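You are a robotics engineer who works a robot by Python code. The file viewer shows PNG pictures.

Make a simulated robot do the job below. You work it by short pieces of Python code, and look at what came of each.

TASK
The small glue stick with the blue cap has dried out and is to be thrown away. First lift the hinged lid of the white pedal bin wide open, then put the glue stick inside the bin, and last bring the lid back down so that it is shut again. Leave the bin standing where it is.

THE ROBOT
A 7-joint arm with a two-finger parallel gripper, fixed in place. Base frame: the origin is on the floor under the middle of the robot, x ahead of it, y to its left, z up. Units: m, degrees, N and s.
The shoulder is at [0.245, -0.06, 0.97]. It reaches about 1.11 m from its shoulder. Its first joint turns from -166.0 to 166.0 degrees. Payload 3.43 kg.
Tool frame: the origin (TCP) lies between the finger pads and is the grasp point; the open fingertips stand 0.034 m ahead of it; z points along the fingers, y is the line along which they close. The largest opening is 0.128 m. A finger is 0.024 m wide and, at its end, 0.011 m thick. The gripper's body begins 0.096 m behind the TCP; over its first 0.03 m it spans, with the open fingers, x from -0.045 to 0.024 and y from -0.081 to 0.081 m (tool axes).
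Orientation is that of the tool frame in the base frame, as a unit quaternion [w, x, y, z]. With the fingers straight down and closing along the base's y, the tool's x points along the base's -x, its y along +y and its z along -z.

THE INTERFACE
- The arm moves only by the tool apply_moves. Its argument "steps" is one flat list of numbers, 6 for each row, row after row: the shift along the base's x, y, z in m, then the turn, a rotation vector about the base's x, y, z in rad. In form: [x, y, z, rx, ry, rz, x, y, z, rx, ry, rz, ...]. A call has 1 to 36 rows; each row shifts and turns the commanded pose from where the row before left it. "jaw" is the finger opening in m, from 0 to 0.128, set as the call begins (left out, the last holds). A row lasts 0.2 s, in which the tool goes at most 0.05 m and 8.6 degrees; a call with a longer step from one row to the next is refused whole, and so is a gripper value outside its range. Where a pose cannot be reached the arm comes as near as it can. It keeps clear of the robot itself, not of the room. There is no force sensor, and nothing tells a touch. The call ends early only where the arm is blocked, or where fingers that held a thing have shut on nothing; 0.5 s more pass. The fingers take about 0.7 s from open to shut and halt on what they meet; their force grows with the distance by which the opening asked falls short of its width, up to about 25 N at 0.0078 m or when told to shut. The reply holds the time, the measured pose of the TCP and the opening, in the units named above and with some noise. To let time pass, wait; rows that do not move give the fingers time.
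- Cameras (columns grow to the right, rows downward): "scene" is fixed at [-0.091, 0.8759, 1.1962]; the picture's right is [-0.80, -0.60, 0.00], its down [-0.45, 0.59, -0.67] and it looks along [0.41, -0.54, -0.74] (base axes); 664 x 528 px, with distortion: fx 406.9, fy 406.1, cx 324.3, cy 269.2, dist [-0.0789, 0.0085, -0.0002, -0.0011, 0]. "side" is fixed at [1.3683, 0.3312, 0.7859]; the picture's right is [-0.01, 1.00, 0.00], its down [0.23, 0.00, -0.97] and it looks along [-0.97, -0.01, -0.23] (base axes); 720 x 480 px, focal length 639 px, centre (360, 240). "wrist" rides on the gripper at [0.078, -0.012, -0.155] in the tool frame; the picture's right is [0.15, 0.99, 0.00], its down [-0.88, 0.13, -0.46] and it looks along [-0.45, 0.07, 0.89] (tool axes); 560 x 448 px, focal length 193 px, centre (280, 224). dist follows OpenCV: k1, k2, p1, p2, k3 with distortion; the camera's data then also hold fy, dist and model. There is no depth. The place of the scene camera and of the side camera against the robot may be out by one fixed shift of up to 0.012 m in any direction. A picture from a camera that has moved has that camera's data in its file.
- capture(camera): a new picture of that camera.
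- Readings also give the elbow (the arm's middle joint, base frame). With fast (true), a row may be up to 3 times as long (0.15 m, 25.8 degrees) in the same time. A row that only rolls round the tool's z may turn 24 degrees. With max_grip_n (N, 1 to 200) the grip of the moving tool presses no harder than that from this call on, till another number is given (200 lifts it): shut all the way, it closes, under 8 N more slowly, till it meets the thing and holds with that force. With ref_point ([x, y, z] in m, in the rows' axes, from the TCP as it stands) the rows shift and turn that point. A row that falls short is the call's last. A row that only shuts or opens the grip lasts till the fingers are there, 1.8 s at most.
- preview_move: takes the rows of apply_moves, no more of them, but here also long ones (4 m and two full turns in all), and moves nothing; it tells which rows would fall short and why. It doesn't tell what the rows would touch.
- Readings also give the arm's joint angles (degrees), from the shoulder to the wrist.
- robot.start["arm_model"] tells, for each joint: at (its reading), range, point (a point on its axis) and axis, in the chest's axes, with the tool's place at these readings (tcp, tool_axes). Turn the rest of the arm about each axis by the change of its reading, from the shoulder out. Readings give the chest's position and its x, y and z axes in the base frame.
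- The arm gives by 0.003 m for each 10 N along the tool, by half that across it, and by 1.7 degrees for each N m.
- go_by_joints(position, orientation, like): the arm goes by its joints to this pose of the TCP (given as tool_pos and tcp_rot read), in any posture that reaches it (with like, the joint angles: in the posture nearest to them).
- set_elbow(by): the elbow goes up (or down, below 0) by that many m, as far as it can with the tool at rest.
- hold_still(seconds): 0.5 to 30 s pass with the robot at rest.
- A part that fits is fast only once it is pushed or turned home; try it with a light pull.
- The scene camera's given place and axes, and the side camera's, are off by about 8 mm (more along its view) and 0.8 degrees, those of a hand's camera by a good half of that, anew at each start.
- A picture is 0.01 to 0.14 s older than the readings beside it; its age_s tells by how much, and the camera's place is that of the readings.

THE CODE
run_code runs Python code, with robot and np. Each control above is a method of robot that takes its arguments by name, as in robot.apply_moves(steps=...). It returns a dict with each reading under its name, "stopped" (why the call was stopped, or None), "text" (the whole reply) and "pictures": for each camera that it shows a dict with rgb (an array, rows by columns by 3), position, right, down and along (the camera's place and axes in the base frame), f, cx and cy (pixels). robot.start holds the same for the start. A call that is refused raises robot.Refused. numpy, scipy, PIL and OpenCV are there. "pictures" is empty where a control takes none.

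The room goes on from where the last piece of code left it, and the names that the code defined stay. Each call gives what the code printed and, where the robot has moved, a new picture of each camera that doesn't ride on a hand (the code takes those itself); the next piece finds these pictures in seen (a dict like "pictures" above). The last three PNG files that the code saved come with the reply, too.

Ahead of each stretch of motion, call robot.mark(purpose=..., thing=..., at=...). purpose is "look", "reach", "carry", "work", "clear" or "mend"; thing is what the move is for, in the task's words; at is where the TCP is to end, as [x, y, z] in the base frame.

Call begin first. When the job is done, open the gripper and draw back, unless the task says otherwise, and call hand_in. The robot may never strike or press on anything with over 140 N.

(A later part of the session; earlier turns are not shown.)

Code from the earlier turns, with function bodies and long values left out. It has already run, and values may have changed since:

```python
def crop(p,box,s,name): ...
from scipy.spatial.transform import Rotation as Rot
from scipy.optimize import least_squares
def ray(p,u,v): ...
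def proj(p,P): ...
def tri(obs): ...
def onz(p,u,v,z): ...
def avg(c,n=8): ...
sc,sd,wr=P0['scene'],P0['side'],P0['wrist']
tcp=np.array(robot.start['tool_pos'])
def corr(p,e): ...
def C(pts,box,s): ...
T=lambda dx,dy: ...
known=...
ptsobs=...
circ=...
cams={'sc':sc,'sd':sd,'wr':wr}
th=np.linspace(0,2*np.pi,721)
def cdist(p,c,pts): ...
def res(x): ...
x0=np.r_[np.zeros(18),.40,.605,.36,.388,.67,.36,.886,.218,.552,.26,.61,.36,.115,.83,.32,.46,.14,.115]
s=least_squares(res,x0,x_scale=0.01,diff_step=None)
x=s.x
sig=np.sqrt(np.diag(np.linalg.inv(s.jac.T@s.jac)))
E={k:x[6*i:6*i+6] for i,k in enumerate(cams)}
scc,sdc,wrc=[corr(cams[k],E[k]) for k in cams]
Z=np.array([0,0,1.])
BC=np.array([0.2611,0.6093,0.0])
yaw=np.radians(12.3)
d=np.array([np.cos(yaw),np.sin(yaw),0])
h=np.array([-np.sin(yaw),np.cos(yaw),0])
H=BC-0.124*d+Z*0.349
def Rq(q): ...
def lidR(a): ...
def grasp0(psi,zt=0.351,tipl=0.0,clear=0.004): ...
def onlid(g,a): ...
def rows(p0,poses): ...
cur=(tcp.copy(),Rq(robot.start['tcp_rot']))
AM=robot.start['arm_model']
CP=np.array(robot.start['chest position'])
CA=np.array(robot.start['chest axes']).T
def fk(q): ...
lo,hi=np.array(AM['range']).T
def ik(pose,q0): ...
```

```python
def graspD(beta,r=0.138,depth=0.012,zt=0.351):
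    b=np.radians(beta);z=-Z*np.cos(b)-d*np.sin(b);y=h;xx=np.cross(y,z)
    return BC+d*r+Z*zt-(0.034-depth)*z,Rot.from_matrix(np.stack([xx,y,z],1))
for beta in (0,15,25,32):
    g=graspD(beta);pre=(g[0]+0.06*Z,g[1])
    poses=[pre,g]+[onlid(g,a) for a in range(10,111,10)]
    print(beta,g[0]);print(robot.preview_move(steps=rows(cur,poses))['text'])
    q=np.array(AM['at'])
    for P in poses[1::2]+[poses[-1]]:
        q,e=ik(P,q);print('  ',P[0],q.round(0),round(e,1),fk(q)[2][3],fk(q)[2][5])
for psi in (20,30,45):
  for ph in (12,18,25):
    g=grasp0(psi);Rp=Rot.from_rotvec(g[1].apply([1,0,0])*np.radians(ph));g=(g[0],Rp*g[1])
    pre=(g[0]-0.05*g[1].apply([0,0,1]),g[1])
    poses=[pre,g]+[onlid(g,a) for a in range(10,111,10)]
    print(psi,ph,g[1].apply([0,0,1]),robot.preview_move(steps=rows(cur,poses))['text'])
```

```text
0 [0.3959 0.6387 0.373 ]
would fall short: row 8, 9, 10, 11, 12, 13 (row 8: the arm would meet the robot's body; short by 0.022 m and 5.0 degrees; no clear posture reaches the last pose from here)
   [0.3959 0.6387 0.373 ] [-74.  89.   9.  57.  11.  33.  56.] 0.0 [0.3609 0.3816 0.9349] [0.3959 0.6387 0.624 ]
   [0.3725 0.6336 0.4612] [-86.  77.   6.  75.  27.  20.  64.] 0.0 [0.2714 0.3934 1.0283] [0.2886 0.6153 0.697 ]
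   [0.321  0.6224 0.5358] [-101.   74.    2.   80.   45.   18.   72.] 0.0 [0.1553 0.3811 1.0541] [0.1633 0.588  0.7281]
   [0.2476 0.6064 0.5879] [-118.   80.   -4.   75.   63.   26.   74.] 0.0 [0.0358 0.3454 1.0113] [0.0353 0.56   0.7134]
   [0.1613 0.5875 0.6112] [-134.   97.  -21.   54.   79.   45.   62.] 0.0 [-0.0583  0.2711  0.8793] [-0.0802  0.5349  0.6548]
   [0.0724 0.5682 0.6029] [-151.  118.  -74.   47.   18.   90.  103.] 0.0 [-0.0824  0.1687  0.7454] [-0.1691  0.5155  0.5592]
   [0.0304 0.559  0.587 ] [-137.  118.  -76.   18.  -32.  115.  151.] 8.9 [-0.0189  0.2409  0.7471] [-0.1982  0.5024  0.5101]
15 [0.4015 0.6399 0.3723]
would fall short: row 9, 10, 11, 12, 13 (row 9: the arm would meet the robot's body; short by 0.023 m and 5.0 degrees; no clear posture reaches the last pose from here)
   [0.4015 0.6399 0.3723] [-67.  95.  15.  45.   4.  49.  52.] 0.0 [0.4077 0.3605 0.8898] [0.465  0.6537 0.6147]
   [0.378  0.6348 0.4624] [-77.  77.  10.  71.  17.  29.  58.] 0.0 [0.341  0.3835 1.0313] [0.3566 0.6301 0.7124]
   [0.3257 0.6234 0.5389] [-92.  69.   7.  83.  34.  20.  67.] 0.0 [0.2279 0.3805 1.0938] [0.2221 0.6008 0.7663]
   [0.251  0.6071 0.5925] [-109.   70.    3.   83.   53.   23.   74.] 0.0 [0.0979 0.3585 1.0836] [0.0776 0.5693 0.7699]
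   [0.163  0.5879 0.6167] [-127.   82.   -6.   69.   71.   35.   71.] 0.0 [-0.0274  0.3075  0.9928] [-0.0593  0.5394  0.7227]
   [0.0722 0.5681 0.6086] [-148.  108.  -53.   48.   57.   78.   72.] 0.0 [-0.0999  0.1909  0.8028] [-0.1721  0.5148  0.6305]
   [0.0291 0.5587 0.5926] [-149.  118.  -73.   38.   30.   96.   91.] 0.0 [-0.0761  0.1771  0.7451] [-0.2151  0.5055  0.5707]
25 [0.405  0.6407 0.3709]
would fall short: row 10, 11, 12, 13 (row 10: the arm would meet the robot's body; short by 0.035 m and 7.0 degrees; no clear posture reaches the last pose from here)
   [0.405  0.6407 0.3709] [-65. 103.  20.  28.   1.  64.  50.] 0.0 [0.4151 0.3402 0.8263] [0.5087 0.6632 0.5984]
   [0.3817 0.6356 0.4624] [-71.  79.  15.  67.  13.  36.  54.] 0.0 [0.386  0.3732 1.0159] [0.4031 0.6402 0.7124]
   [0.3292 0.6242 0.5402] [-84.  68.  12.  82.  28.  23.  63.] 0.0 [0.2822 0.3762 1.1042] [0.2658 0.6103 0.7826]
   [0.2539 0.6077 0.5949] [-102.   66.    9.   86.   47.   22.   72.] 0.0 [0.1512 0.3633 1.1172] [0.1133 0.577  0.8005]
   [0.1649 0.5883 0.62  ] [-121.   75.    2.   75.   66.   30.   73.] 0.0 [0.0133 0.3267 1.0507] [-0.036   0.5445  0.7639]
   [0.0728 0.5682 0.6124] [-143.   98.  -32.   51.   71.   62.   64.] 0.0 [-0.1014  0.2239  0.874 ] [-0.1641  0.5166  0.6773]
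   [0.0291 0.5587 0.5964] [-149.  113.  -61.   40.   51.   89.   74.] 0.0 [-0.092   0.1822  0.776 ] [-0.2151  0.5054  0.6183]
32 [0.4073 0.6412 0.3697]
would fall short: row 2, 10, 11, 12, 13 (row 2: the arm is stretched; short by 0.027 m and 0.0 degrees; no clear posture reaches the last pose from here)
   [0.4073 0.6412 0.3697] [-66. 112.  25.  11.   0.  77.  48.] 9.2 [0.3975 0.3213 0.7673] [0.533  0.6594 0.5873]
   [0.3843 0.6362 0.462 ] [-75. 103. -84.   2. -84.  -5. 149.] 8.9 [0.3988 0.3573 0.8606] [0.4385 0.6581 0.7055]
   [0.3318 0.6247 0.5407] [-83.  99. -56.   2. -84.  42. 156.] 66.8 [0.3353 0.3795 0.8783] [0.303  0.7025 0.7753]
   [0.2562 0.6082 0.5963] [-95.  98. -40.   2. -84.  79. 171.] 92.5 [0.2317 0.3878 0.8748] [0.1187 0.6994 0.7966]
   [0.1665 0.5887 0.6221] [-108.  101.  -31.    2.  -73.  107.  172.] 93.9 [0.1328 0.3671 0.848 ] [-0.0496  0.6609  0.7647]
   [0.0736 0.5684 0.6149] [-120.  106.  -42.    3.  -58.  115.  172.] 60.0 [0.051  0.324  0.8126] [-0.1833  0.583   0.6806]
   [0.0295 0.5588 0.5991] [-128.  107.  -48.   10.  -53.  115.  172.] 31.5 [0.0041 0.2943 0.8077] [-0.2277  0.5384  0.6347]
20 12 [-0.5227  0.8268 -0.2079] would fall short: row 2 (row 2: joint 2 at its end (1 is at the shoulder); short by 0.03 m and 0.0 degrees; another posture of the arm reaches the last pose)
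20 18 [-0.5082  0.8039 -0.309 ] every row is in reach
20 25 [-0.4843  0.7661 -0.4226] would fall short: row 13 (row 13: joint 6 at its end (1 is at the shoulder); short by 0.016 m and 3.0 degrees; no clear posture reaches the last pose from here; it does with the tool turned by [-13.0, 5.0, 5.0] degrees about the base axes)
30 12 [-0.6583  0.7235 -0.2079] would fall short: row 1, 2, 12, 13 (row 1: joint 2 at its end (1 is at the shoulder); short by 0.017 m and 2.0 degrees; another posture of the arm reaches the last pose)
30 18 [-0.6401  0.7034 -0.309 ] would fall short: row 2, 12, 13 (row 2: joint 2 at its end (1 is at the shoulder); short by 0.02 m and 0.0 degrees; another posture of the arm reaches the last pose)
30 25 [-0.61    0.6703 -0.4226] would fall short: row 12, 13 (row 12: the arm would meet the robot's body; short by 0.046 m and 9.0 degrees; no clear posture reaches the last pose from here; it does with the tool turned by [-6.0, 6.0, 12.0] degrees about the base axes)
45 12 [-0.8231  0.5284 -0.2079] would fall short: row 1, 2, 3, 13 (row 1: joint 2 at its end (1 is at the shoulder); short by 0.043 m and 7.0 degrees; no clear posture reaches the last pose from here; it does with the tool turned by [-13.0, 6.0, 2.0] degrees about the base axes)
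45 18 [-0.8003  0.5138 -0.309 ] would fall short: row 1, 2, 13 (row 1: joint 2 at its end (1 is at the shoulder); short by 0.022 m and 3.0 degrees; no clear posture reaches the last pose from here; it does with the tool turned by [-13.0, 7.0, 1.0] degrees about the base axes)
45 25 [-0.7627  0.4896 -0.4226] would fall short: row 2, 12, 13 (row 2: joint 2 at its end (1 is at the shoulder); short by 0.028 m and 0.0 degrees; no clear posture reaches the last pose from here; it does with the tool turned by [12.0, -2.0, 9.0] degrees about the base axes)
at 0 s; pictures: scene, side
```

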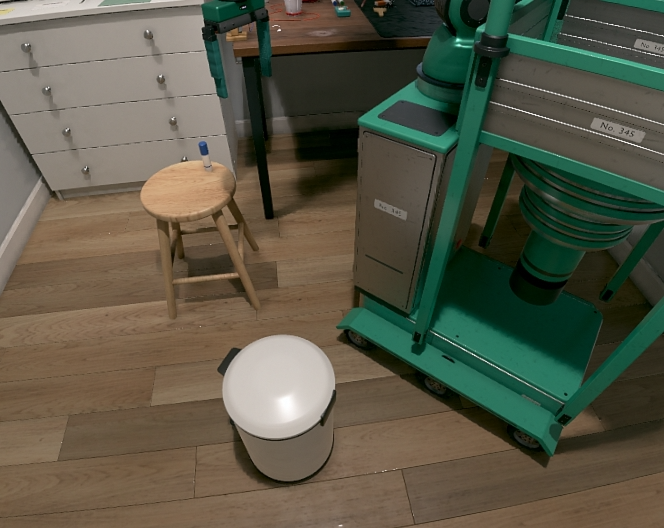

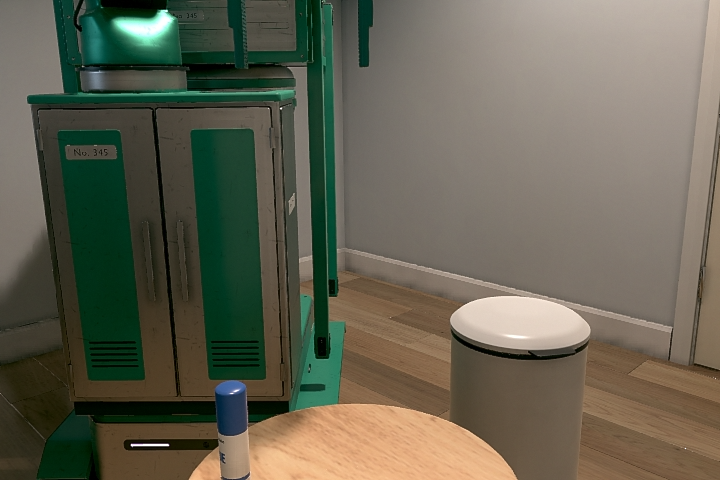

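```python
from scipy.spatial.transform import Slerp
ZT=0.351
def cage(a,psi,ph,tipl=-0.006,clear=0.004,back=0.0,lift=0.0):
    ps=np.radians(psi);z=h*np.cos(ps)-d*np.sin(ps);xx=np.cross(Z,z)
    R=Rot.from_rotvec(xx*np.radians(ph))*Rot.from_matrix(np.stack([xx,Z,z],1))
    c=BC+h*tipl+d*np.sqrt((0.1255+clear)**2-tipl**2)+Z*(ZT+lift)
    m=c-0.012*xx-0.014*z          # middle of the part of the tab between the fingers
    return onlid((m-(0.020+back)*R.apply([0,0,1]),R),a)
def arc(a,pe=32,phe=0,**k):
    u=np.clip(a/90,0,1)
    return cage(a,8+(pe-8)*u,21+(phe-21)*u,**k)
def bez(ctrl,R0,R1,n,ease=True,rspan=(0,1)):
    from math import comb
    ctrl=np.array(ctrl);m=len(ctrl)-1;tt=np.linspace(0,1,400)
    B=sum(comb(m,i)*np.outer(tt**i*(1-tt)**(m-i),ctrl[i]) for i in range(m+1))
    L=np.r_[0,np.cumsum(np.linalg.norm(np.diff(B,axis=0),axis=1))];L/=L[-1]
    u=np.arange(1,n+1)/n
    if ease: u=0.35*u+0.65*(3*u**2-2*u**3)
    S=Slerp([0,1],Rot.concatenate([R0,R1]))
    return [(np.array([np.interp(v,L,B[:,j]) for j in range(3)]),S(float(np.clip((v-rspan[0])/(rspan[1]-rspan[0]),0,1)))) for v in u]
def chk(p0,poses):
    r=np.array(rows(p0,poses)).reshape(-1,6);return len(r),np.linalg.norm(r[:,:3],axis=1).max().round(4),np.degrees(np.linalg.norm(r[:,3:],axis=1).max()).round(1)
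for pe,phe in ((25,0),(32,0),(32,8),(40,0),(40,-8)):
    poses=[arc(0,back=0.06),arc(0)]+[arc(a,pe,phe) for a in range(10,111,10)]+[arc(110,pe,phe,back=0.045)]
    print(pe,phe,robot.preview_move(steps=rows(cur,poses))['text'])
    q=np.array(AM['at'])
    for P in poses[1::3]+[poses[-1]]:
        q,e=ik(P,q);print('  ',P[0],q.round(0),round(e,1),fk(q)[2][3],fk(q)[2][5])
pre=arc(0,back=0.06)
path=bez([cur[0],[0.52,0.40,0.62],pre[0]-0.09*pre[1].apply([0,0,1])+0.02*Z,pre[0]],cur[1],pre[1],18)
print(pre[0],chk(cur,path),robot.preview_move(steps=rows(cur,path+[arc(a) for a in range(0,111,10)]))['text'])
```

```text
25 0 would fall short: row 14 (row 14: the arm would meet the robot's body; short by 0.03 m and 0.0 degrees; no clear posture reaches the last pose from here; it does with the tool turned by [-28.0, -6.0, -10.0] degrees about the base axes)
   [0.4114 0.6045 0.3582] [-36. 110.  23.  71. -47.  -9.   0.] 0.0 [0.5686 0.1988 0.7753] [0.4927 0.3847 0.448 ]
   [0.3751 0.5977 0.4914] [-39.  94.  21.  97. -53. -26. -34.] 0.0 [0.5875 0.2344 0.8955] [0.4446 0.3706 0.5726]
   [0.2782 0.5783 0.5901] [-46.  84.  22. 116. -55. -43. -66.] 0.0 [0.5497 0.2814 0.9828] [0.3428 0.3517 0.6767]
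   [0.1448 0.5514 0.6276] [-63.  77.  27. 127. -43. -69. -80.] 0.0 [0.4339 0.3517 1.0368] [0.1933 0.3292 0.7336]
   [0.0541 0.4899 0.628 ] [-77.  82.  33. 130. -37. -97. -93.] 0.0 [0.322  0.3906 0.9964] [0.0673 0.2599 0.7276]
   [0.0541 0.4899 0.628 ] [-77.  82.  33. 130. -37. -97. -93.] 0.0 [0.322  0.3906 0.9964] [0.0673 0.2599 0.7276]
32 0 would fall short: row 14 (row 14: the arm would meet the robot's body; short by 0.038 m and 0.0 degrees; no clear posture reaches the last pose from here; it does with the tool turned by [-14.0, 3.0, 5.0] degrees about the base axes)
   [0.4114 0.6045 0.3582] [-36. 110.  23.  71. -47.  -9.   0.] 0.0 [0.5686 0.1988 0.7753] [0.4927 0.3847 0.448 ]
   [0.376  0.5987 0.492 ] [-39.  93.  20.  96. -52. -24. -32.] 0.0 [0.5866 0.2379 0.9057] [0.453  0.3759 0.578 ]
   [0.2789 0.5804 0.5921] [-48.  79.  21. 117. -48. -41. -57.] 0.0 [0.537  0.2887 1.0218] [0.3511 0.3632 0.695 ]
   [0.1441 0.5546 0.6306] [-67.  67.  33. 127.  -1. -63. -37.] 0.0 [0.397  0.3475 1.1128] [0.1895 0.3467 0.7635]
   [0.0503 0.4951 0.6353] [ -56.  108.   64.  130.  -11.  -97. -113.] 0.0 [0.4504 0.3188 0.8148] [0.0513 0.2774 0.7602]
   [0.0503 0.4951 0.6353] [ -56.  108.   64.  130.  -11.  -97. -113.] 0.0 [0.4504 0.3187 0.8148] [0.0513 0.2774 0.7602]
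32 8 would fall short: row 13, 14 (row 13: the arm would meet the robot's body; short by 0.034 m and 7.0 degrees; no clear posture reaches the last pose from here; it does with the tool turned by [-27.0, -2.0, -12.0] degrees about the base axes)
   [0.4114 0.6045 0.3582] [-36. 110.  23.  71. -47.  -9.   0.] 0.0 [0.5686 0.1988 0.7753] [0.4927 0.3847 0.448 ]
   [0.3754 0.5988 0.4927] [-40.  92.  20.  98. -49. -27. -30.] 0.0 [0.5836 0.2437 0.9187] [0.4456 0.3775 0.5881]
   [0.2772 0.5803 0.5929] [-51.  77.  22. 119. -42. -49. -52.] 0.0 [0.5196 0.2998 1.0381] [0.3284 0.3622 0.7059]
   [0.1413 0.5542 0.6305] [-77.  68.  38. 126.  48. -65.  10.] 0.0 [0.3147 0.3709 1.1082] [0.1522 0.3408 0.7622]
   [0.0419 0.4939 0.6319] [-122.   71.   18.  124.   84.  -41.   57.] 0.0 [0.0004 0.3107 1.0818] [0.0108 0.2713 0.7437]
   [0.0419 0.4939 0.6319] [-122.   71.   18.  124.   84.  -41.   57.] 0.0 [0.0004 0.3107 1.0818] [0.0108 0.2713 0.7437]
40 0 would fall short: row 14 (row 14: the arm would meet the robot's body; short by 0.019 m and 0.0 degrees; no clear posture reaches the last pose from here; it does with the tool turned by [-14.0, -3.0, -5.0] degrees about the base axes)
   [0.4114 0.6045 0.3582] [-36. 110.  23.  71. -47.  -9.   0.] 0.0 [0.5686 0.1988 0.7753] [0.4927 0.3847 0.448 ]
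   [0.3769 0.5999 0.4926] [-40.  92.  19.  95. -50. -21. -30.] 0.0 [0.585  0.2418 0.9165] [0.4623 0.3824 0.5841]
   [0.2795 0.583  0.5941] [-50.  74.  20. 116. -41. -37. -48.] 0.0 [0.5202 0.2945 1.0599] [0.3596 0.3781 0.7149]
   [0.1432 0.5587 0.6334] [-77.  59.  25. 126.   8. -50. -17.] 0.0 [0.3201 0.3419 1.1758] [0.1843 0.3708 0.7947]
   [0.0459 0.5022 0.6428] [-113.   60.   20.  127.   60.  -42.   32.] 0.0 [0.0707 0.3167 1.1632] [0.033  0.3026 0.7944]
   [0.0459 0.5022 0.6428] [-113.   60.   20.  127.   60.  -42.   32.] 0.0 [0.0707 0.3167 1.1632] [0.033  0.3026 0.7944]
40 -8 every row is in reach
   [0.4114 0.6045 0.3582] [-36. 110.  23.  71. -47.  -9.   0.] 0.0 [0.5686 0.1988 0.7753] [0.4927 0.3847 0.448 ]
   [0.3774 0.5999 0.4919] [-39.  93.  19.  93. -53. -19. -31.] 0.0 [0.5873 0.2365 0.9033] [0.4697 0.3813 0.5739]
   [0.2811 0.5832 0.5932] [-48.  76.  19. 114. -46. -30. -51.] 0.0 [0.5342 0.287  1.044 ] [0.3817 0.3812 0.7032]
   [0.1459 0.5594 0.6333] [-71.  60.  23. 125. -12. -44. -36.] 0.0 [0.367  0.3345 1.1674] [0.2207 0.3809 0.793 ]
   [0.0543 0.5045 0.6455] [-104.   56.   20.  129.   42.  -49.   14.] 0.0 [0.1307 0.3238 1.1919] [0.0736 0.3139 0.8076]
   [0.0543 0.5045 0.6455] [-105.   56.   20.  129.   42.  -49.   14.] 0.0 [0.1307 0.3238 1.1919] [0.0736 0.3139 0.8076]
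[0.4308 0.552  0.3797] (18, np.float64(0.0423), np.float64(5.3)) every row is in reach
at 0 s; pictures: scene, side
```

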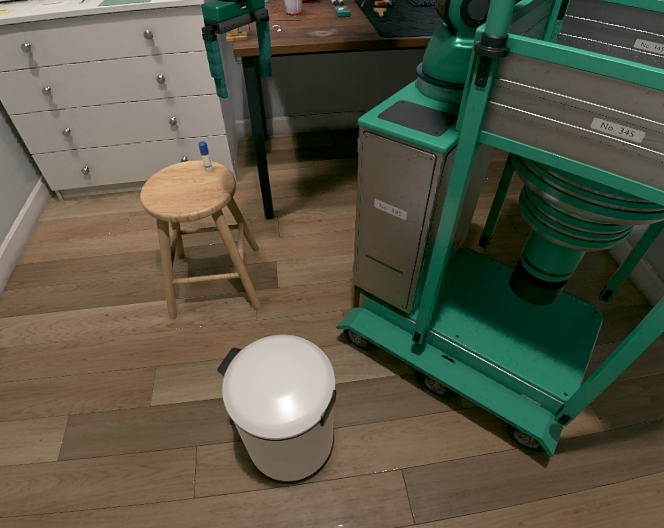

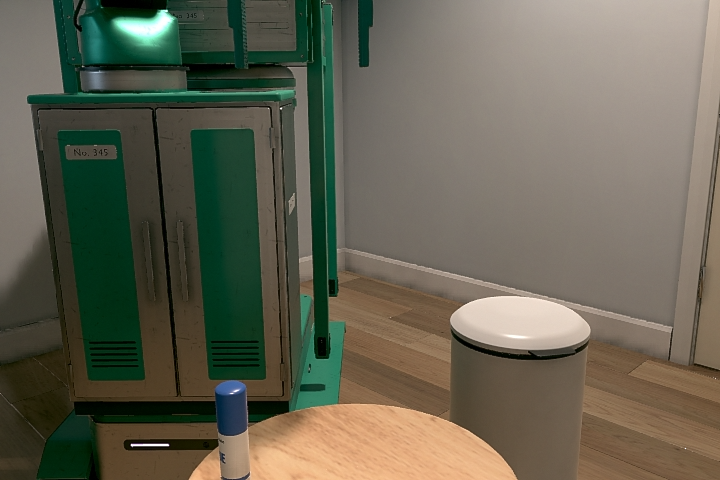

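```python
def arc(a,pe=40,phe=-8,**k):
    u=np.clip(a/90,0,1)
    return cage(a,8+(pe-8)*u,21+(phe-21)*u,**k)
def go(poses,**k):
    global cur,last
    print('rows',chk(cur,poses))
    last=robot.apply_moves(steps=rows(cur,poses),**k)
    cur=poses[-1]
    print(last['text']);print('stopped',last['stopped'],'err',np.array(last['tool_pos'])-cur[0],np.degrees((Rq(last['tcp_rot'])*cur[1].inv()).as_rotvec()))
    return last
robot.mark(purpose='reach',thing='hinged lid of the white pedal bin',at=[float(v) for v in arc(0)[0]])
go(path,jaw=0.04)
P1={c:avg(c,6) for c in ['scene','side','wrist']};T1=(np.array(last['tool_pos']),Rq(last['tcp_rot']),last['finger_gap'])
crop(P1['scene'],(200,300,360,460),6,'a.png')
crop(P1['side'],(430,280,610,400),6,'b.png')
crop(P1['wrist'],(140,60,420,284),4,'c.png')
```

```text
rows (18, np.float64(0.0423), np.float64(5.3))
time: 4.8
tool_pos: [0.4299, 0.5535, 0.3794]
tcp_rot: [-0.099, -0.146, 0.812, 0.557]
finger_gap: 0.0399
joint angles: [-31.9, 105.5, 19.2, 82.7, -51.2, -12.0, -5.6]
elbow: [0.6015, 0.1781, 0.8136]
joints allow a turn about the tool's z of: [200.0, -190.0]
chest position: [0.2581, 0.0003, 0.9659]
chest axes: [[0.9999, 0.0001, -0.0138], [-0.0001, 1.0, 0.0], [0.0138, 0.0, 0.9999]]
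stopped None err [-0.0009  0.0015 -0.0003] [-0.0773 -0.1426  0.0126]
at 5 s; pictures: scene, side, a.png, b.png, c.png
```

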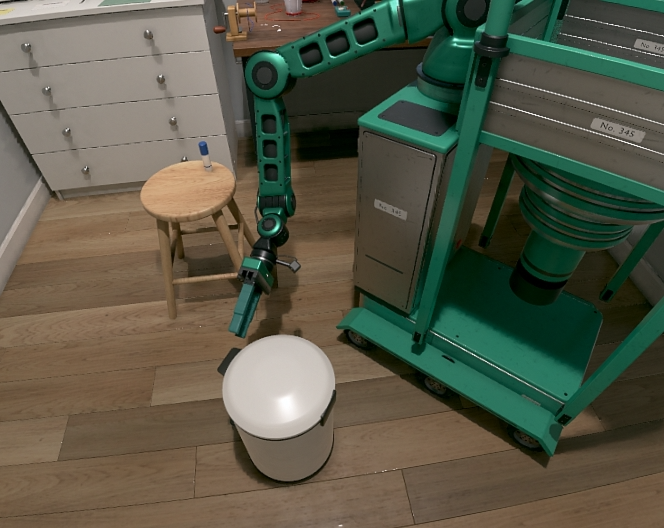

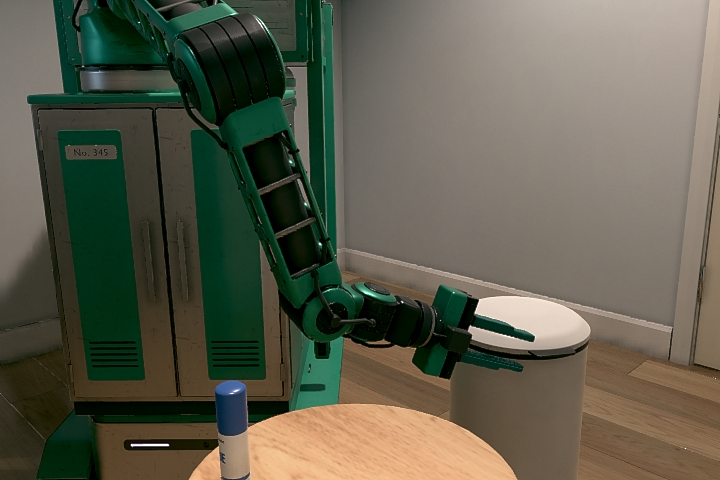

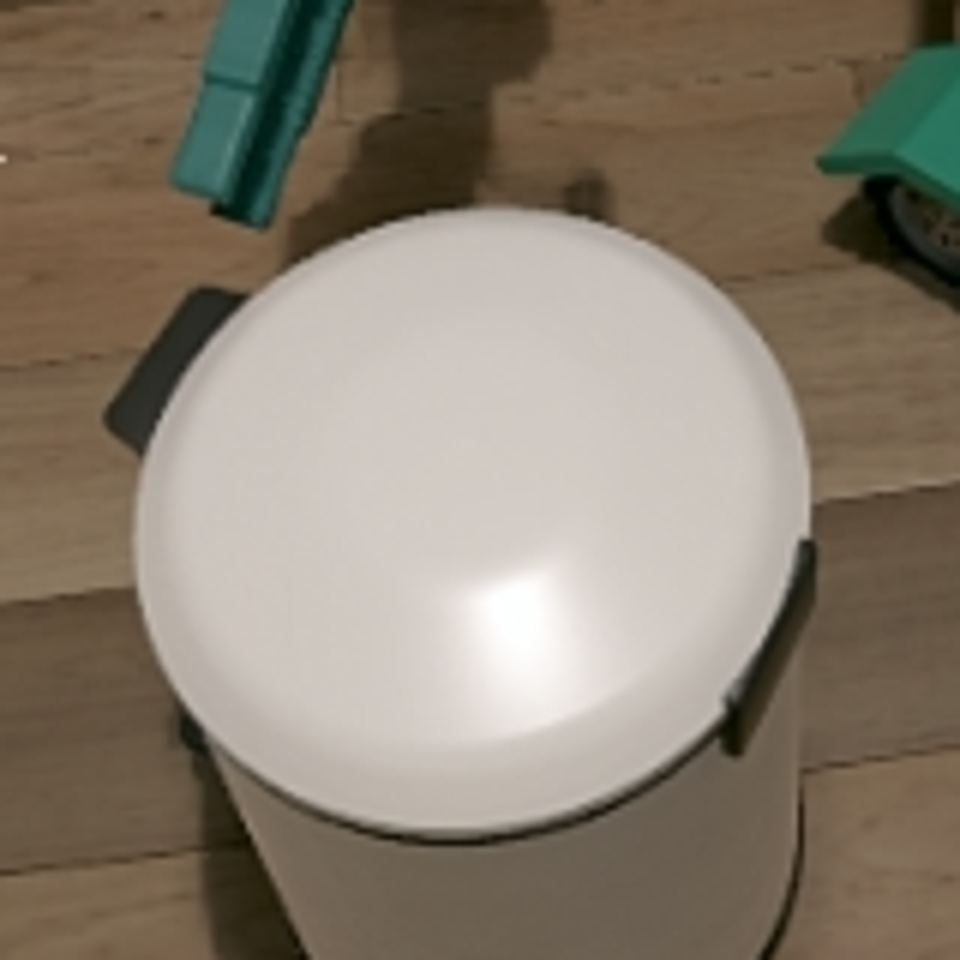

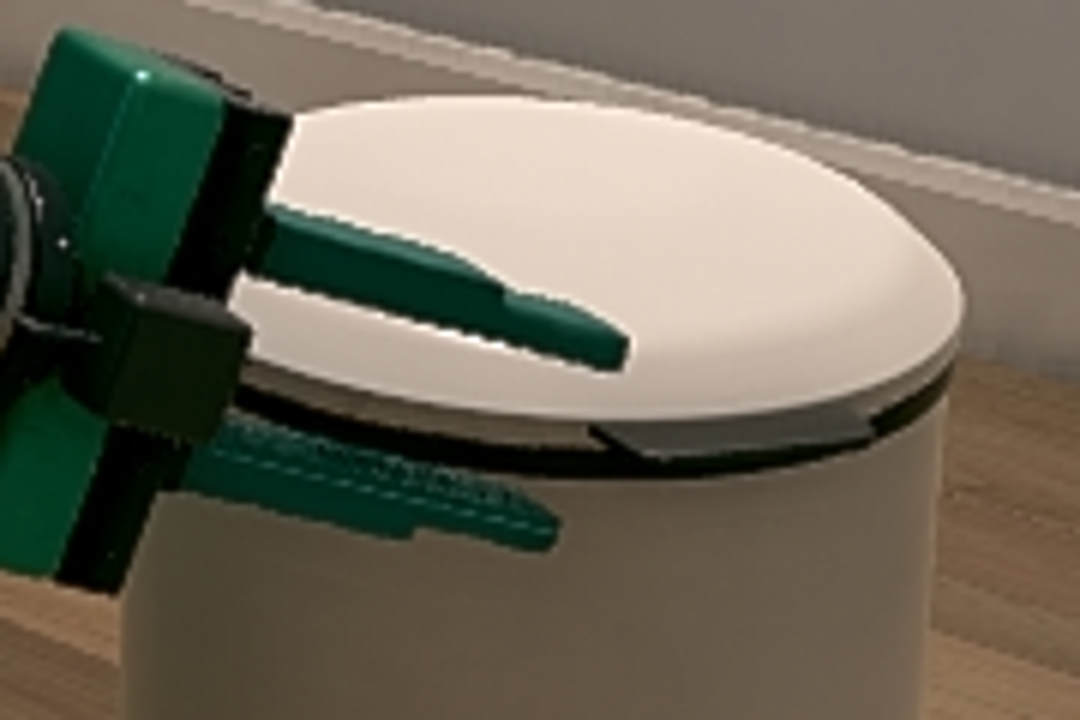

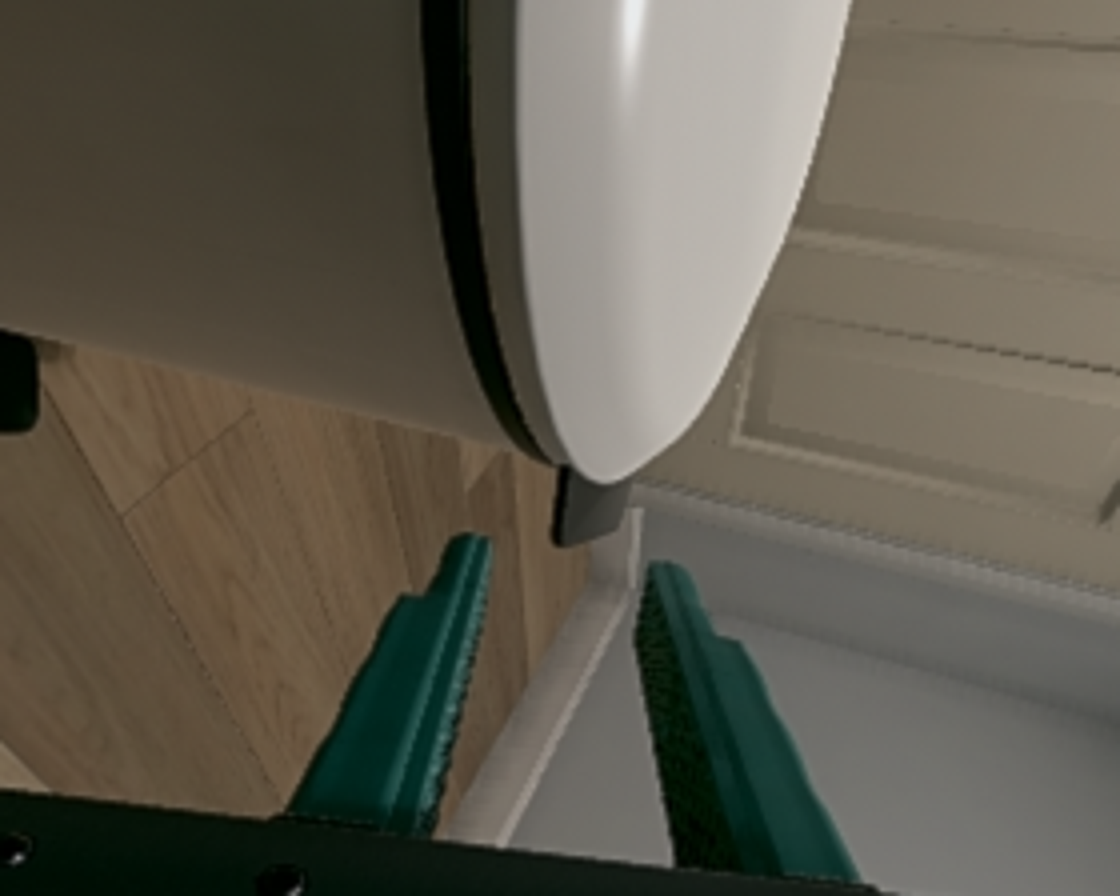

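```python
R00=Rq(robot.start['tcp_rot'])
def camR(p): return np.stack([p['right'],p['down'],p['along']],1)
def wcorr(p,e):   # e given in the base axes of the start pose
    M=camR(p)@camR(wr).T
    return corr(p,np.r_[M@e[:3],M@e[3:]])
F1=lambda x,y: T1[0]+T1[1].apply([x,y,0.034])
known['sc']+=[(F1(-.012,.031),C((170,180),(200,300),6)),(F1(.012,.031),C((222,196),(200,300),6)),(F1(.012,-.020),C((259,222),(200,300),6)),(F1(-.012,-.02),C((209,208),(200,300),6))]
known['sd']+=[(F1(-.012,.02),C((620,374),(430,280),6)),(F1(-.012,.031),C((632,340),(430,280),6)),(F1(-.012,-.02),C((563,521),(430,280),6)),(F1(-.012,-.031),C((550,555),(430,280),6))]
known['w1']=[(F1(.012,-.02),C((492,536),(140,60),4)),(F1(.012,.02),C((648,560),(140,60),4)),(F1(-.012,.02),C((635,638),(140,60),4))]
ptsobs['tabA']['w1']=C((561,549),(140,60),4);ptsobs['tabB']['w1']=C((621,529),(140,60),4)
circ['lid']['w1']=C([(516,20),(516,150),(522,290),(538,395),(566,458),(605,484),(632,473)],(140,60),4)
cams2=dict(cams);cams2['w1']=P1['wrist']
def res(x):
    r=[];cc={}
    for i,k in enumerate(cams):
        e=x[6*i:6*i+6]
        sp,sr=(0.003,0.3) if k=='wr' else (0.007,0.5)
        r+=list(e[:3]/sp)+list(e[3:]/np.radians(sr))
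    for k in cams2:
        cc[k]=wcorr(cams2[k],x[12:18]) if k[0]=='w' else corr(cams2[k],x[:6] if k=='sc' else x[6:12])
        for X,u in known.get(k,[]): r+=list((proj(cc[k],X)[0]-u)/0.8)
    for j,n in enumerate(ptsobs):
        for k,u in ptsobs[n].items(): r+=list((proj(cc[k],x[18+3*j:21+3*j])[0]-u)/0.6)
    cs={'lid':x[27:31],'seat':x[31:35],'base':[x[27],x[28],0.005,x[35]]}
    for n in circ:
        for k,u in circ[n].items(): r+=list(np.array(cdist(cc[k],cs[n],u))/(0.7 if n=='lid' else 1.2))
    return np.array(r)
s=least_squares(res,x,x_scale=0.01);x=s.x
sig=np.sqrt(np.diag(np.linalg.inv(s.jac.T@s.jac)))
print(s.cost,len(s.fun));print(x[:18].reshape(3,6));print(x[18:27].reshape(3,3),sig[18:27]);print(x[27:],sig[27:])
tm=(x[18:21]+x[21:24])/2;v=tm[:2]-x[27:29];print('tab r',np.linalg.norm(v),'yaw',np.degrees(np.arctan2(v[1],v[0])),'z',tm[2])
E={k:x[6*i:6*i+6] for i,k in enumerate(cams)}
scc,sdc,wrc=[corr(cams[k],E[k]) for k in cams]
for z in (x[29],x[29]-0.006):
    hp=np.array([onz(scc,*C(q,(200,320),6),z) for q in [(800,420),(816,424),(724,580),(738,590)]])-np.r_[x[27:29],0]
    print('hinge',hp@d,hp@h)
```

```text
35.76923172246114 176
[[ 0.0108  0.0048 -0.008   0.0061 -0.0075 -0.0012]
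 [ 0.0024  0.0032  0.0016 -0.007  -0.0111 -0.0024]
 [ 0.0029 -0.0019 -0.0009 -0.0035  0.0102  0.0035]]
[[0.4077 0.6083 0.3543]
 [0.3937 0.6754 0.3543]
 [0.8919 0.2214 0.5455]] [0.0007 0.0009 0.0007 0.0008 0.001  0.0008 0.0017 0.0011 0.0015]
[0.2605 0.6112 0.355  0.1255 0.8813 0.3199 0.4463 0.145  0.1266] [0.0007 0.0008 0.0005 0.0004 0.0015 0.0012 0.0013 0.0007 0.0014]
tab r 0.1435258681041901 yaw 12.328084868396113 z 0.3542514424537794
hinge [-0.1185 -0.1244 -0.1188 -0.1249] [-0.0325 -0.0335  0.0338  0.0351]
hinge [-0.1173 -0.1232 -0.1178 -0.1237] [-0.0351 -0.0362  0.0316  0.0329]
at 5 s; pictures: none, as the robot has not moved
```

```python
BC=np.array([0.2605,0.6112,0.0]);ZT=0.3527
H=BC-0.1225*d+Z*0.349
g=arc(0)
robot.mark(purpose='reach',thing='hinged lid of the white pedal bin',at=[float(v) for v in g[0]])
go(bez([cur[0],g[0]],cur[1],g[1],4))
go([cur],jaw=0.015,max_grip_n=8)
def look(sb=(200,300,360,460),db=(430,280,610,400),wb=(140,60,420,284)):
    global PP
    PP={c:avg(c,4) for c in ['scene','side','wrist']}
    for c,b,n in (('scene',sb,'a.png'),('side',db,'b.png'),('wrist',wb,'c.png')):
        crop(PP[c],b,max(1,int(1120/max(b[2]-b[0],b[3]-b[1]))),n)
look()
```

```text
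rows (4, np.float64(0.0191), np.float64(0.0))
time: 5.9
tool_pos: [0.4111, 0.607, 0.3603]
tcp_rot: [-0.099, -0.145, 0.811, 0.558]
finger_gap: 0.0399
joint angles: [-37.3, 108.9, 22.8, 73.4, -47.4, -11.4, -0.2]
elbow: [0.5674, 0.2079, 0.7876]
joints allow a turn about the tool's z of: [190.0, -230.0]
chest position: [0.2581, 0.0003, 0.9659]
chest axes: [[0.9999, 0.0001, -0.0137], [-0.0001, 1.0, -0.0001], [0.0137, 0.0001, 0.9999]]
stopped None err [0.0003 0.0006 0.0004] [ 0.0681 -0.0507 -0.0751]
rows (1, np.float64(0.0), np.float64(0.0))
time: 8.2
tool_pos: [0.4103, 0.6058, 0.36]
tcp_rot: [-0.1, -0.146, 0.81, 0.559]
finger_gap: 0.0163
joint angles: [-37.2, 109.1, 22.8, 73.2, -47.8, -11.2, -0.4]
elbow: [0.5673, 0.2051, 0.7844]
joints allow a turn about the tool's z of: [190.0, -230.0]
chest position: [0.2581, 0.0003, 0.9659]
chest axes: [[0.9999, 0.0001, -0.0137], [-0.0001, 1.0, 0.0], [0.0137, 0.0, 0.9999]]
stopped None err [-0.0005 -0.0006  0.0001] [0.2198 0.0064 0.0869]
at 8 s; pictures: scene, side, a.png, b.png, c.png
```

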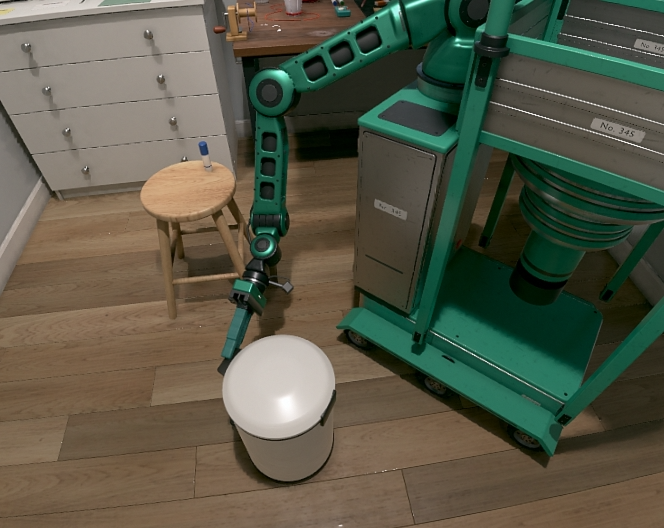

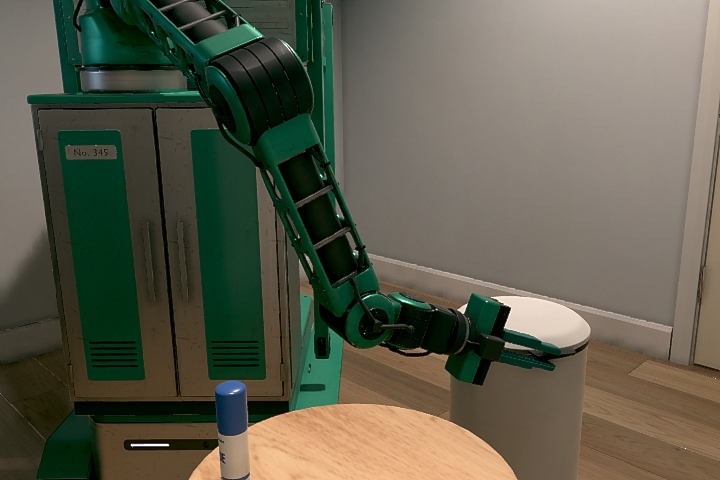

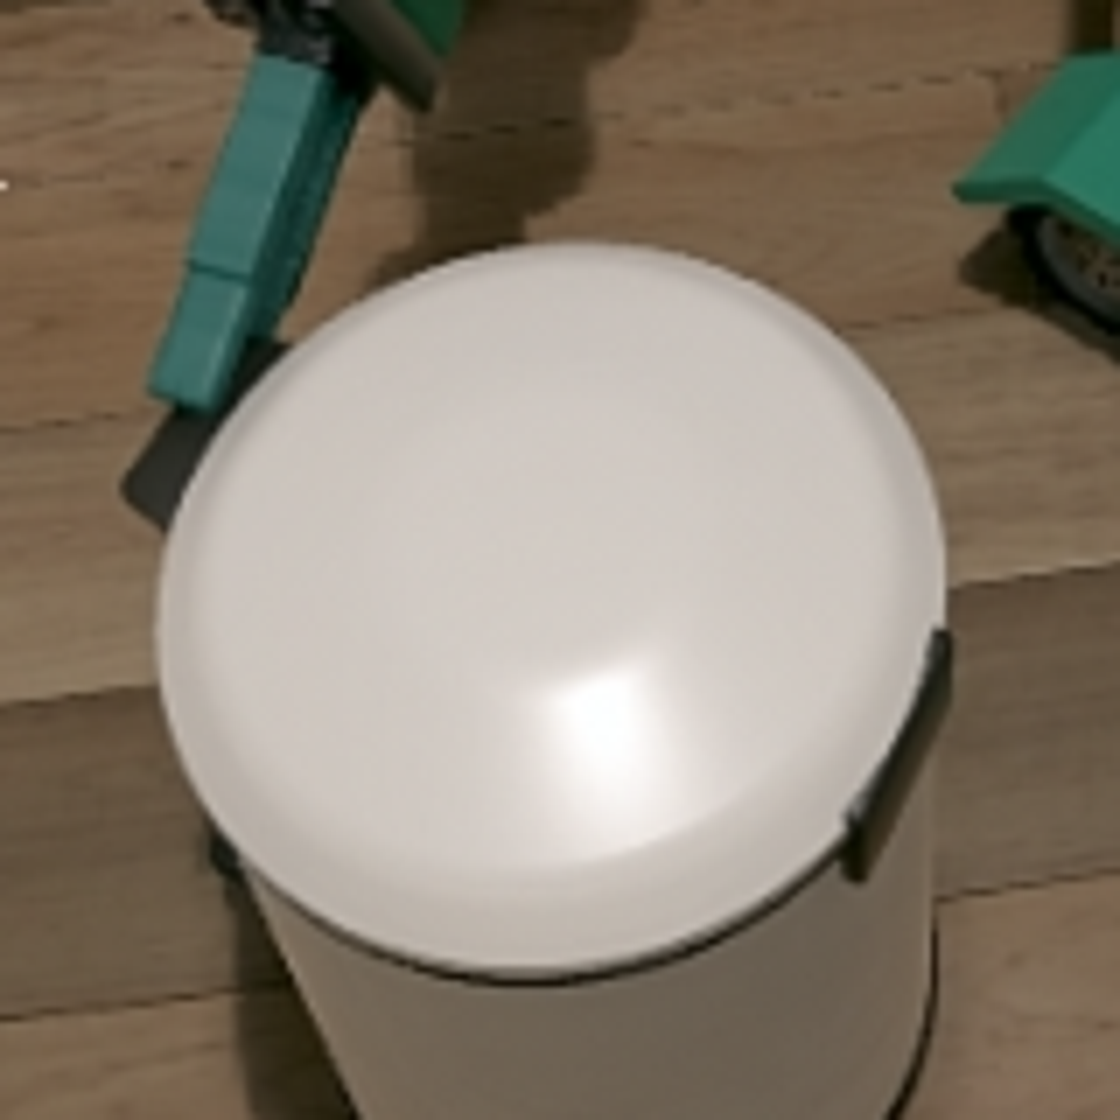

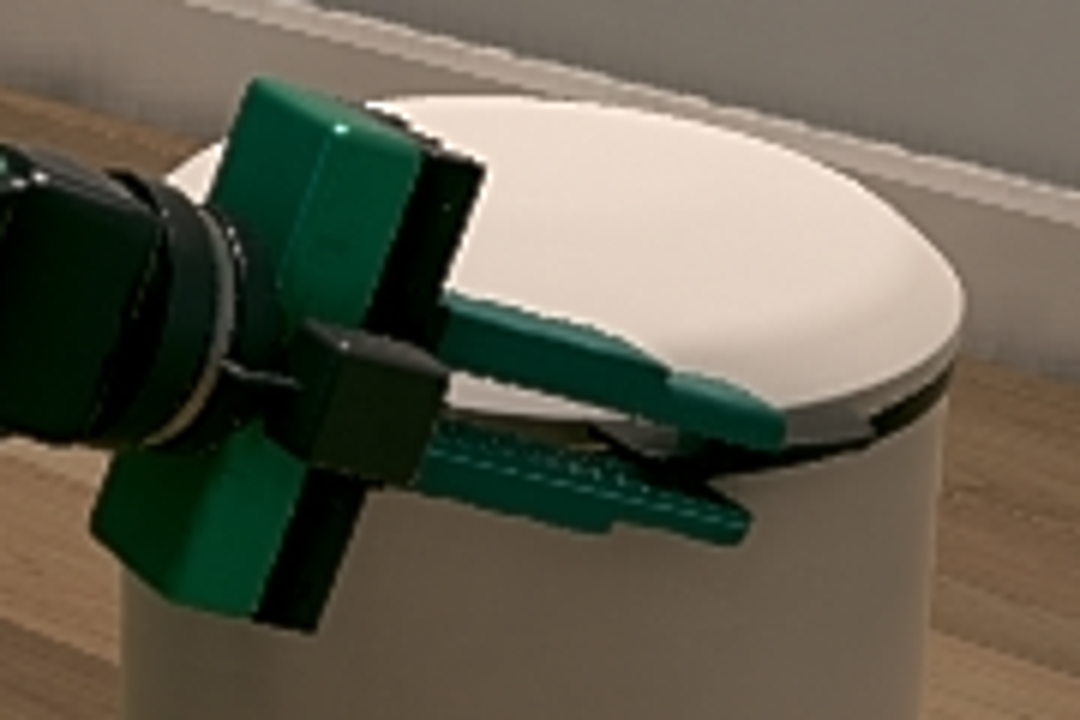

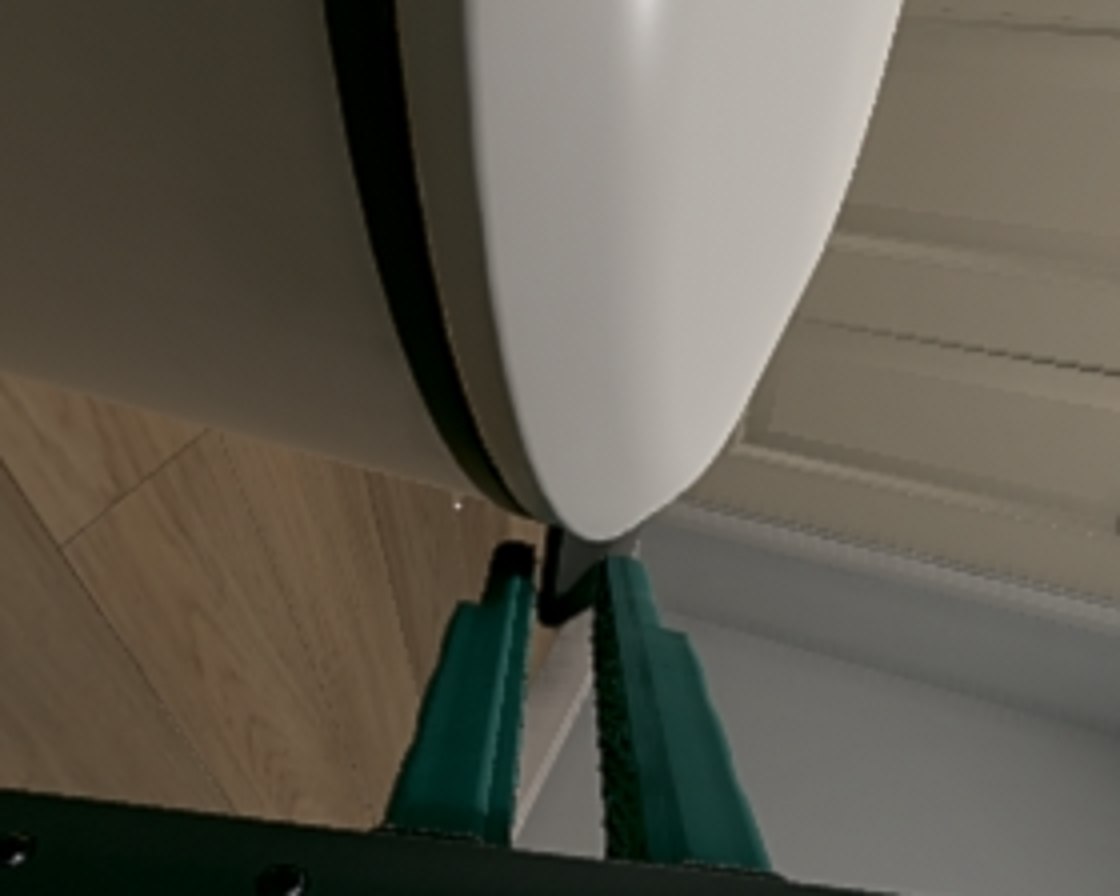

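```python
robot.mark(purpose='work',thing='hinged lid of the white pedal bin',at=[float(v) for v in arc(100)[0]])
go([arc(a) for a in (1.5,4,8,12,16,20,24,28,32,36,40,44,48,50)])
look(sb=(200,290,380,470),db=(400,170,620,390))
```

```text
rows (14, np.float64(0.0189), np.float64(4.2))
time: 9.8
tool_pos: [0.3982, 0.6069, 0.44]
tcp_rot: [-0.015, -0.275, 0.765, 0.582]
finger_gap: 0.0277
joint angles: [-38.9, 99.3, 19.6, 85.6, -52.2, -17.3, -18.5]
elbow: [0.5806, 0.2293, 0.8579]
joints allow a turn about the tool's z of: [210.0, -180.0]
chest position: [0.2581, 0.0003, 0.9659]
chest axes: [[0.9999, 0.0001, -0.0138], [-0.0001, 1.0, -0.0001], [0.0138, 0.0001, 0.9999]]
stopped in row 6: the held thing left the tool; the commanded pose is now the measured one
stopped stopped in row 6: the held thing left the tool; the commanded pose is now the measured one err [ 0.0805  0.0153 -0.125 ] [ -7.6699  27.4251 -15.0109]
at 10 s; pictures: scene, side, a.png, b.png, c.png
```

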